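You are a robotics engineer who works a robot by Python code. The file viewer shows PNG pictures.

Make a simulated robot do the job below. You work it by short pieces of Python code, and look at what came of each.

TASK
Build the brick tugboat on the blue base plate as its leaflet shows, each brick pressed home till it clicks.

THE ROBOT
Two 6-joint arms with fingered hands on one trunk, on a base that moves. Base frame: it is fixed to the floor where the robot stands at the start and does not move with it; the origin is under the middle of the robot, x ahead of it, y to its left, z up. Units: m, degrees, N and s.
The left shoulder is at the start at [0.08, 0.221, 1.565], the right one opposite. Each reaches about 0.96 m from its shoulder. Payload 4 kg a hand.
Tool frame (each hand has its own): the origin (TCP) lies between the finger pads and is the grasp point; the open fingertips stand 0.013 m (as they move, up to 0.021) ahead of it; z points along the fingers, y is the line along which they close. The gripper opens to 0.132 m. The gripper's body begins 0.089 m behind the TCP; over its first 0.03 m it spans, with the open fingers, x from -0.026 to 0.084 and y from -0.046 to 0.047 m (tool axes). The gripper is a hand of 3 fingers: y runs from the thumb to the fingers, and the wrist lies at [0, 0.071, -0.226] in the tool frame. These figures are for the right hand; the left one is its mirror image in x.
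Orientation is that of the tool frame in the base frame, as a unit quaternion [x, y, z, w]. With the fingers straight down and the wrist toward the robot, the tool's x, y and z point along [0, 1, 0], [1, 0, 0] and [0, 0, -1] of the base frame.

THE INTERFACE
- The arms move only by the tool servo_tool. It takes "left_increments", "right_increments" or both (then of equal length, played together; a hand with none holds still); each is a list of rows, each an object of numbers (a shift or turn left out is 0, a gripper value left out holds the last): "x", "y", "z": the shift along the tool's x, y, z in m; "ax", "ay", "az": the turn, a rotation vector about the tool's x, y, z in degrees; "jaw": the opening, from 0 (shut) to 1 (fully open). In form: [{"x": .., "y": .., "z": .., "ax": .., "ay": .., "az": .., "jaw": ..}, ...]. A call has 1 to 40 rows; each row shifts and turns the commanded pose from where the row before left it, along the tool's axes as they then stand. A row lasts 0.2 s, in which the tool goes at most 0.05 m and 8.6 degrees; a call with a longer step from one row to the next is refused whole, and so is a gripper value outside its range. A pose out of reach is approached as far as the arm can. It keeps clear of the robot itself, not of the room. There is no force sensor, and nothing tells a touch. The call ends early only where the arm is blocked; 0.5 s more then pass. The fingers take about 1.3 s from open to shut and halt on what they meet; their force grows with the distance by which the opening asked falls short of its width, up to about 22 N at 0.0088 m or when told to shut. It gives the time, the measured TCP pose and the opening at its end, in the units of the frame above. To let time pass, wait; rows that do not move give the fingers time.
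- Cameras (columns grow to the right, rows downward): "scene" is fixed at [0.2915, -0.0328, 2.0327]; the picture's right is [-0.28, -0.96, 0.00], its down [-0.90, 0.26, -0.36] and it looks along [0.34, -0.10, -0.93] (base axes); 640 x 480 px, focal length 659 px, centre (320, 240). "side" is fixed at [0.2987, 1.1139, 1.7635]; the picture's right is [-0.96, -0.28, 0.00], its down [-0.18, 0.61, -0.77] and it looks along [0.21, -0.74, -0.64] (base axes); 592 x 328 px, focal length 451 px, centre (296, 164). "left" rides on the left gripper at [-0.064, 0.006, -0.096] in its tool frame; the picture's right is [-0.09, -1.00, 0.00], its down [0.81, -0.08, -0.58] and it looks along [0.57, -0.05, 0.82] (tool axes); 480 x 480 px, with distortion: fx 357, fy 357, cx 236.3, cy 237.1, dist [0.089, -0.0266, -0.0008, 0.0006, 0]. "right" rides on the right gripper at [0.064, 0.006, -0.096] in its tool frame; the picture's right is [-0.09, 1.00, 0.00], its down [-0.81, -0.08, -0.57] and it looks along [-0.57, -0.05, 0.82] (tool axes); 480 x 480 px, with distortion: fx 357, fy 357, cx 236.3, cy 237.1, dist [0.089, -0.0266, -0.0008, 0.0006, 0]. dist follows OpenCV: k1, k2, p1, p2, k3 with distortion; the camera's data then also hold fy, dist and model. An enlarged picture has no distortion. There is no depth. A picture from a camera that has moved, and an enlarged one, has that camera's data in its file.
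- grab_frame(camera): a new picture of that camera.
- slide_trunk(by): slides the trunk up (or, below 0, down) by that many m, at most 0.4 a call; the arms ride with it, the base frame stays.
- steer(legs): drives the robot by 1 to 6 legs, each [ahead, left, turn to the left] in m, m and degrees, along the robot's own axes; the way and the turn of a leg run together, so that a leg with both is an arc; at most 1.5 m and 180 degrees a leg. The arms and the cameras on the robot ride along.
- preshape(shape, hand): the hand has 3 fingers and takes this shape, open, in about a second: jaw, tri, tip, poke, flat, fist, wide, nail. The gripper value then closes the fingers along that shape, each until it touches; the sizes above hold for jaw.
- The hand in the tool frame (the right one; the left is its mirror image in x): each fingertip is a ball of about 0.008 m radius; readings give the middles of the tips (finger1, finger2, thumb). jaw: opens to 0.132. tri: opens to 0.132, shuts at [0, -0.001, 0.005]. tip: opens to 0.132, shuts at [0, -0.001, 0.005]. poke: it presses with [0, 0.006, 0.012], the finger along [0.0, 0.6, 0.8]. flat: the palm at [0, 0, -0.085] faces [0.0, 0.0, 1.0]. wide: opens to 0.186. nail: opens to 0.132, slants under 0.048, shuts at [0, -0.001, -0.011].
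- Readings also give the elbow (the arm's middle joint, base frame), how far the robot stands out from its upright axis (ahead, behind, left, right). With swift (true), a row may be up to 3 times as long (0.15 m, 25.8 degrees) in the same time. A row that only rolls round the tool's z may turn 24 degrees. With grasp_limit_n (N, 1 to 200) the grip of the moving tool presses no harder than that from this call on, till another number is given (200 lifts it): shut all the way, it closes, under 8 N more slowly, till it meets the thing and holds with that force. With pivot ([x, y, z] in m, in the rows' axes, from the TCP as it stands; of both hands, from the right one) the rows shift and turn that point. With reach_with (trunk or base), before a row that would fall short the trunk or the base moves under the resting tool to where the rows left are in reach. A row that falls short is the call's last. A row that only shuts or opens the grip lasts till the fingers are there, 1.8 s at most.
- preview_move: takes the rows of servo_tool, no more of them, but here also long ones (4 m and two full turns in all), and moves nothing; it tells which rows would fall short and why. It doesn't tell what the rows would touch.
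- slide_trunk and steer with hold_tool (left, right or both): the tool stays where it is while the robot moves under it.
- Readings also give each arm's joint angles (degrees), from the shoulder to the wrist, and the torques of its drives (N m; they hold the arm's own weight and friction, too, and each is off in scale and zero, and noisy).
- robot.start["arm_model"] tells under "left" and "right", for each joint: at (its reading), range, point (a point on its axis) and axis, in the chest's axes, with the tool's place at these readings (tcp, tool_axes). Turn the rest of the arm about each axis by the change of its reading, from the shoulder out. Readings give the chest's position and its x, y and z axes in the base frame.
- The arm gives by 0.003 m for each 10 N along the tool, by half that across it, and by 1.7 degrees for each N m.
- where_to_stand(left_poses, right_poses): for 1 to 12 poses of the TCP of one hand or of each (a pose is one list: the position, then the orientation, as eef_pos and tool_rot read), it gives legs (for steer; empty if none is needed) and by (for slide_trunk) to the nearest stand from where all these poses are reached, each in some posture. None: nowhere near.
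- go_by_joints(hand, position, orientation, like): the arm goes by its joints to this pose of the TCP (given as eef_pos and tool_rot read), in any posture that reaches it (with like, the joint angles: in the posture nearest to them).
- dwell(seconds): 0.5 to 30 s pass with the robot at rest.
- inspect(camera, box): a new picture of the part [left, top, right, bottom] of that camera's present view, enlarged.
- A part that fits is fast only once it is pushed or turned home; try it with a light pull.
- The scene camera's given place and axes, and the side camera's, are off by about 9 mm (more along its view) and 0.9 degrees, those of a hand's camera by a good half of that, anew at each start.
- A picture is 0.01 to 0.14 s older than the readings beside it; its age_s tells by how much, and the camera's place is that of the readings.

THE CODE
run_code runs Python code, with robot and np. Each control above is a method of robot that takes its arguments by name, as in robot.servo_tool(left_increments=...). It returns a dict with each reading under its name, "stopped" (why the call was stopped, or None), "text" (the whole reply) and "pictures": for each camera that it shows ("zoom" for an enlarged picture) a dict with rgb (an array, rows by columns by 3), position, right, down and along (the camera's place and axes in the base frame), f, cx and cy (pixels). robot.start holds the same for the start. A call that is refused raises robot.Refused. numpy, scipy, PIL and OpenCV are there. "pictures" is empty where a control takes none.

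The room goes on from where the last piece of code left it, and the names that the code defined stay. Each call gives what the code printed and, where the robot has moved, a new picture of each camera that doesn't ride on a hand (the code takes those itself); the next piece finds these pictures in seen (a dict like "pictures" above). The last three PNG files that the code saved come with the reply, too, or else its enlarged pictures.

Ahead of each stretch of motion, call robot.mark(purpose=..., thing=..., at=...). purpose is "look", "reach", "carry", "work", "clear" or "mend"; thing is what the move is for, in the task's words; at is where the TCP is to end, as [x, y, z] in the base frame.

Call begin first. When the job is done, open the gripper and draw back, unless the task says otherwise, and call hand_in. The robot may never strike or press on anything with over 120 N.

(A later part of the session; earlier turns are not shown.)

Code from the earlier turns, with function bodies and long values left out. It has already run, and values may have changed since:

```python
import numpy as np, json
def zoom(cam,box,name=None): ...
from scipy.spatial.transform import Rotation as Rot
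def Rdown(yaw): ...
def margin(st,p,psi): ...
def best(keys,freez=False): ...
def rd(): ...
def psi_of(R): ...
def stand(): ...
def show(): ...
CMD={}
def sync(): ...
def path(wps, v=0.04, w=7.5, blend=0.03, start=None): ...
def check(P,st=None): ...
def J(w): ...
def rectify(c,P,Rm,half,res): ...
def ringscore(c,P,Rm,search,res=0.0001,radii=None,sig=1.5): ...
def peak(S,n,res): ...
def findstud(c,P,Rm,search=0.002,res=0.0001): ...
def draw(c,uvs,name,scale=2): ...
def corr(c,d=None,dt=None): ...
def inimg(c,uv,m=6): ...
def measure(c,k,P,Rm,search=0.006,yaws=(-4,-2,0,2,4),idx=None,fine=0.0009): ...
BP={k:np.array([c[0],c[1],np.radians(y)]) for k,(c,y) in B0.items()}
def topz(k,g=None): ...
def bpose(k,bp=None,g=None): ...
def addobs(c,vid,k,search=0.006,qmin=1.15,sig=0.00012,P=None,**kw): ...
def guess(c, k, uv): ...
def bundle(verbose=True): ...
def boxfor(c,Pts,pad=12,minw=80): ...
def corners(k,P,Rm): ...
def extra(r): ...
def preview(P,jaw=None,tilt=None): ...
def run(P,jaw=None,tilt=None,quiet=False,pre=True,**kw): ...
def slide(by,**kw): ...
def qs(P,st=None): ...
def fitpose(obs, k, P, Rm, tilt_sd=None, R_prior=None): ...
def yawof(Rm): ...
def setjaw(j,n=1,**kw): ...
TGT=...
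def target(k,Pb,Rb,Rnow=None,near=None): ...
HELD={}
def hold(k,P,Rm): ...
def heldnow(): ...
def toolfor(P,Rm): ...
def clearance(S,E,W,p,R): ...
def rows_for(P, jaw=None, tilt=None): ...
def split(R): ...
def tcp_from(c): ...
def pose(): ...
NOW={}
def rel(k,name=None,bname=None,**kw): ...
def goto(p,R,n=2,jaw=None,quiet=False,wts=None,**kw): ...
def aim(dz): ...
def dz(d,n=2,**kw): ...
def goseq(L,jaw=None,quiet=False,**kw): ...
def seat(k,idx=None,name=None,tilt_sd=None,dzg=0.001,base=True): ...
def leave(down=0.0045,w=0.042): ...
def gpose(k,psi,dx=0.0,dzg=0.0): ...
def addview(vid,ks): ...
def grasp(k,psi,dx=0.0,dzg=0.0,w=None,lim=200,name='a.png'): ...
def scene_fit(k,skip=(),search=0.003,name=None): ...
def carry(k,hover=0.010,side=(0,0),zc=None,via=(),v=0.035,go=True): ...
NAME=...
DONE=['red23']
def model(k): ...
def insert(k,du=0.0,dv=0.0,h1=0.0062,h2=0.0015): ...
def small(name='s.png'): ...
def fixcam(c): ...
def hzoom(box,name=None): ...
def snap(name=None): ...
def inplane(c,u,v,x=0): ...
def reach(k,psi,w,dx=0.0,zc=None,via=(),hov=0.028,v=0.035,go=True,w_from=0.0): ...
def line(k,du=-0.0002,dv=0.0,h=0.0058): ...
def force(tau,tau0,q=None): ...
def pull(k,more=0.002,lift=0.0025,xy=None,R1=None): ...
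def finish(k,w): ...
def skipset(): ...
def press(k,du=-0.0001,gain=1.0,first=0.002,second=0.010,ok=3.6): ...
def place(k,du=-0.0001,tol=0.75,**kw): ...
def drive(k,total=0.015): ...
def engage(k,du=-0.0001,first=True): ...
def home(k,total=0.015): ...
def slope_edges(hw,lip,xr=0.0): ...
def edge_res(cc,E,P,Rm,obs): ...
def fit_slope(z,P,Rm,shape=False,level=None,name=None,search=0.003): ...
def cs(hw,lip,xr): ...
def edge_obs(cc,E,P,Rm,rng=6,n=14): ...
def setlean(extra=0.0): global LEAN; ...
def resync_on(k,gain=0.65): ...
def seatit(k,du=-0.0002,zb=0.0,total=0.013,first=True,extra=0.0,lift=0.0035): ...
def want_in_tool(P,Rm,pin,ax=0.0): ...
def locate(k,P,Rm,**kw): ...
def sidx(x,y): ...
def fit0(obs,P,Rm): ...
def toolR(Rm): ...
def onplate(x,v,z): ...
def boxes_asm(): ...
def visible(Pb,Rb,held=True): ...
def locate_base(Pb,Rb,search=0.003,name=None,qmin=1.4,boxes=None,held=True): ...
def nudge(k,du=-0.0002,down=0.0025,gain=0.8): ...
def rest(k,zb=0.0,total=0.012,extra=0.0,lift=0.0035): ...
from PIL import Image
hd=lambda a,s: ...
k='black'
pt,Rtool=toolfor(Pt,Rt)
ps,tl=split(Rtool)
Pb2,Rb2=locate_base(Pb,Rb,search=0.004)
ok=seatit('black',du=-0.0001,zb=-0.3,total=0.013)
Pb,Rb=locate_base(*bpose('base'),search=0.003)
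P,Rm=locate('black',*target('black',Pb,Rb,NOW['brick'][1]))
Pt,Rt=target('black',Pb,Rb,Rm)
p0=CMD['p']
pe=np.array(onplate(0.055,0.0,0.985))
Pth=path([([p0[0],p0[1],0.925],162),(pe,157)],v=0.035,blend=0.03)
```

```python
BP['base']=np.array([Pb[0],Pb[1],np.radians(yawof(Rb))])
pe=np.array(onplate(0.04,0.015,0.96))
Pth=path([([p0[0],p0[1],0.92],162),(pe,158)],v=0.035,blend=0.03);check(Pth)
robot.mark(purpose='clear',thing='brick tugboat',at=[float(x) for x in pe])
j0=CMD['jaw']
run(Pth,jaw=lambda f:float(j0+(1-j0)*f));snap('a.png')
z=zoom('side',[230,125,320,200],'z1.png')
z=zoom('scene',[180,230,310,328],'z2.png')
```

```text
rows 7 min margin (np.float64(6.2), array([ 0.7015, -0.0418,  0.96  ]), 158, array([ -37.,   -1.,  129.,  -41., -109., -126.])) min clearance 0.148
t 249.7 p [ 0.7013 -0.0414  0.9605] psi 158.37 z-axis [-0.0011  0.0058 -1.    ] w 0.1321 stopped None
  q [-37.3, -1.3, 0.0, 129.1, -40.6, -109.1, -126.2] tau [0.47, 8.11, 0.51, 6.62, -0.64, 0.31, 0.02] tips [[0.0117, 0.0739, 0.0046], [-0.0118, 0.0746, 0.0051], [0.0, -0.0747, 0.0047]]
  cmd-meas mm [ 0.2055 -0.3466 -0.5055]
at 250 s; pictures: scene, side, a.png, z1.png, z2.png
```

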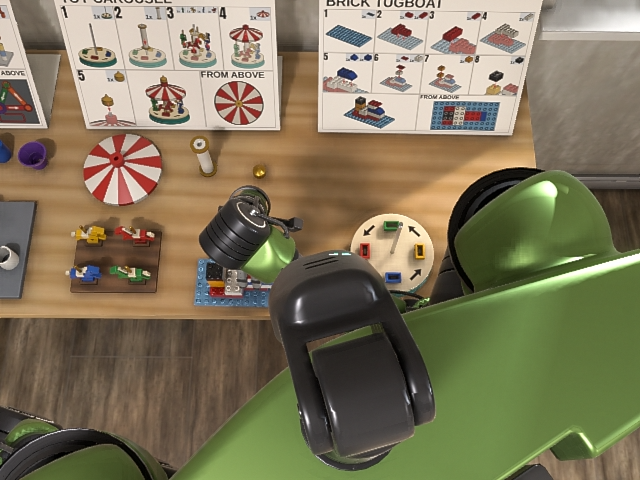

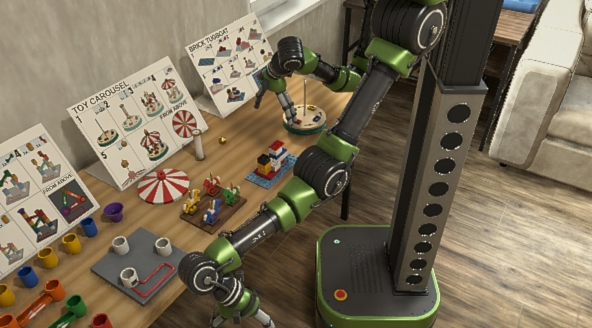

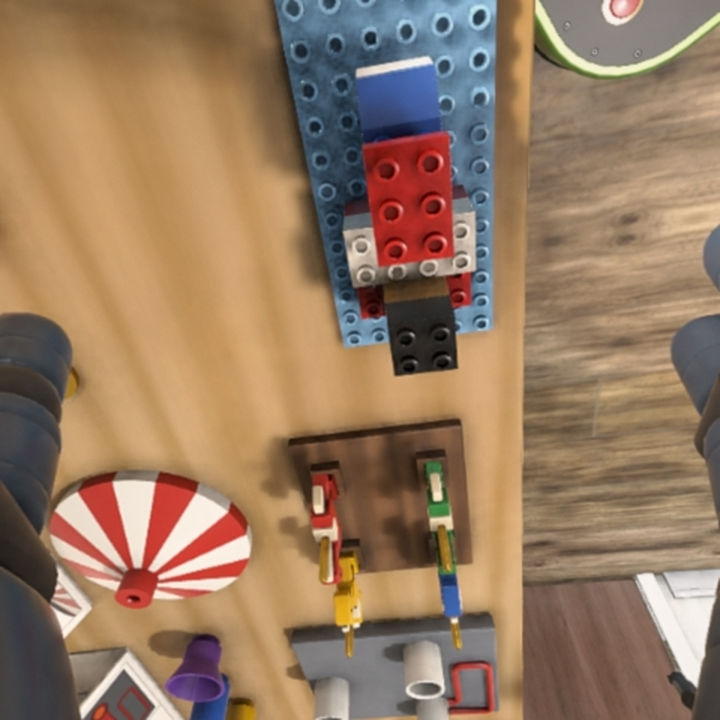

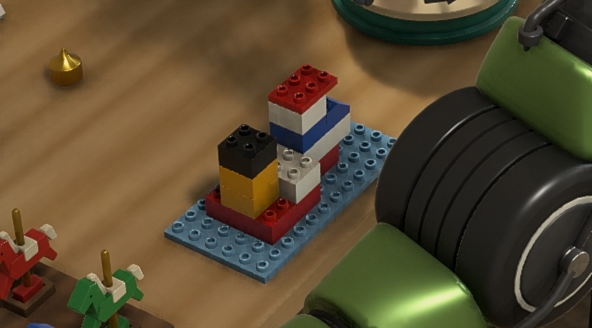

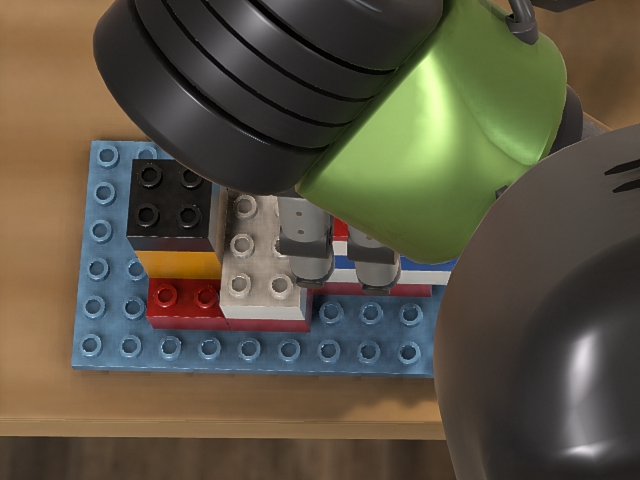

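```python
a=zoom('scene',[335,85,405,135])['rgb'];b=zoom('side',[240,135,305,192])['rgb']
A=Image.fromarray(a).resize((700,500),Image.LANCZOS);B=Image.fromarray(b);B=B.resize((int(B.width*500/B.height),500),Image.LANCZOS)
W=Image.new('RGB',(700+B.width,500));W.paste(A,(0,0));W.paste(B,(700,0));W.save('z1.png')
st=robot.start['pictures']
W=Image.new('RGB',(1280,480+355))
for i,(s,n) in enumerate([(st['scene']['rgb'],st['side']['rgb']),(robot.grab_frame(camera='scene')['pictures']['scene']['rgb'],robot.grab_frame(camera='side')['pictures']['side']['rgb'])]):
    W.paste(Image.fromarray(s),(640*i,0));W.paste(Image.fromarray(n).resize((640,355)),(640*i,480))
W.save('z2.png')
Pb,Rb=locate_base(*bpose('base'),search=0.004,held=False)
for k in ['black','plate23']:
    Pt,Rt=target(k,Pb,Rb)
    P,Rm=locate(k,Pt,Rt);print(k,'off mm',(Rb.T@(P-Pt)*1e3).round(2),'turn',np.degrees(Rot.from_matrix(Rm@Rt.T).as_rotvec()).round(2))
print(TGT,DONE)
hzoom([170,0,350,260],'z3.png');
```

```text
base studs 43 of 43 (on bricks 14) err (0.11, 0.67) P [0.6978 0.0005 0.7697] yaw -107.76 up [0.0001 0.0009 1.    ]
  black studs 4 err px (0.03, 0.04) q 1.7
black off mm [-0.17 -0.03 -0.34] turn [ 0.2  -0.1   0.17]
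  plate23 studs 5 err px (0.05, 0.07) q 1.53
plate23 off mm [-0.2   0.01 -0.48] turn [ 0.23 -0.   -0.15]
{'red23': (0.024, 0, 0.0192, 0), 'redB': (-0.016, 0, 0.0192, 90), 'redA': (-0.048, 0, 0.0192, 90), 'whiteA': (-0.016, 0, 0.0384, 90), 'whiteB': (0.032, 0, 0.0384, 0), 'blue': (0.016, 0, 0.0576, 0), 'slope': (0.048, 0, 0.0576, 0), 'white22': (0.016, 0, 0.0768, 0), 'plate23': (0.024, 0, 0.0832, 0), 'orA': (-0.048, 0, 0.0384, 0), 'orB': (-0.048, 0, 0.0576, 0), 'black': (-0.048, 0, 0.0768, 0)} ['red23', 'redB', 'redA', 'whiteA', 'whiteB', 'slope', 'blue', 'white22', 'plate23', 'orA', 'orB', 'black']
at 250 s; pictures: z1.png, z2.png, z3.png
```

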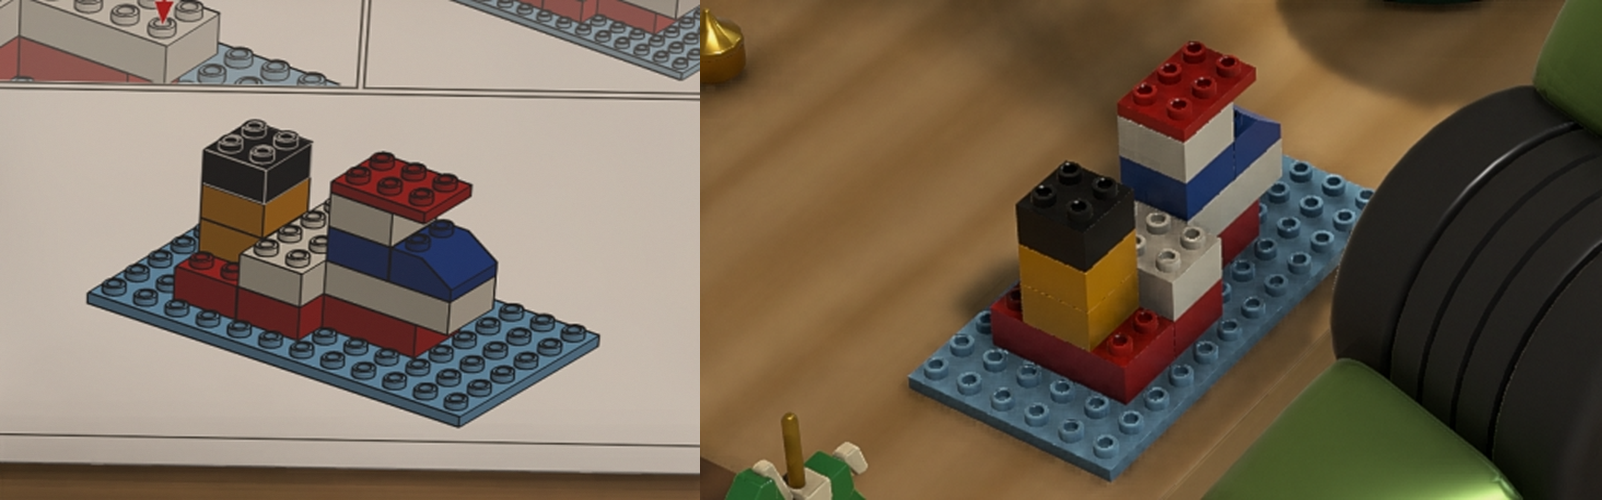

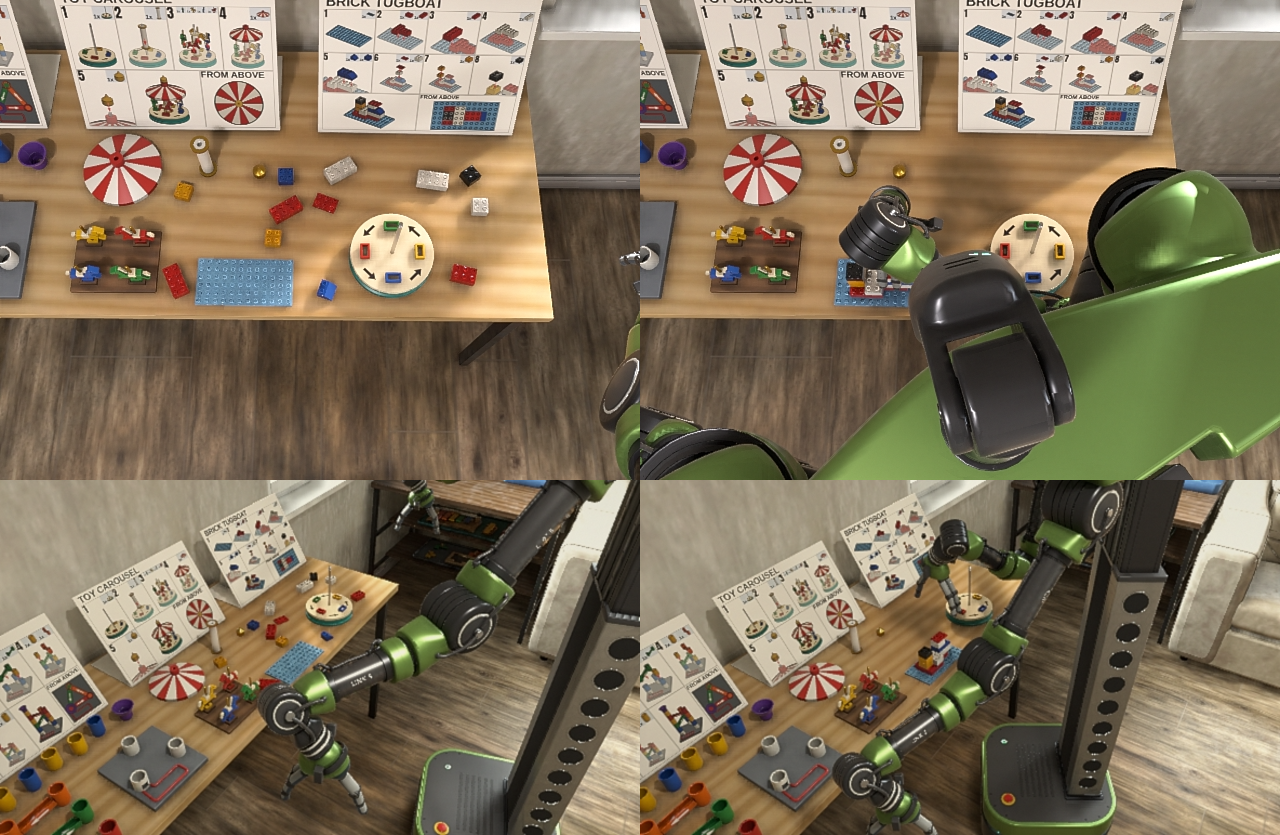

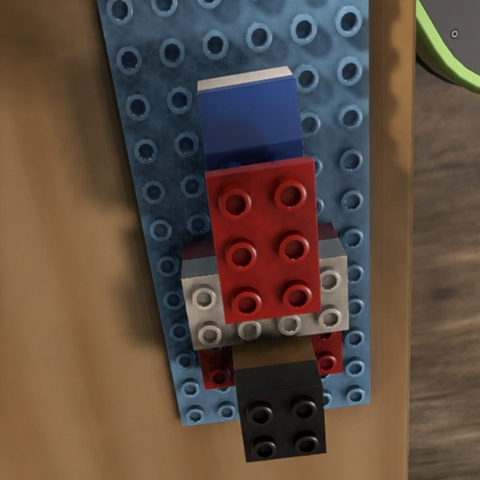

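Request:
hand_in()

```text
Handed in.
```

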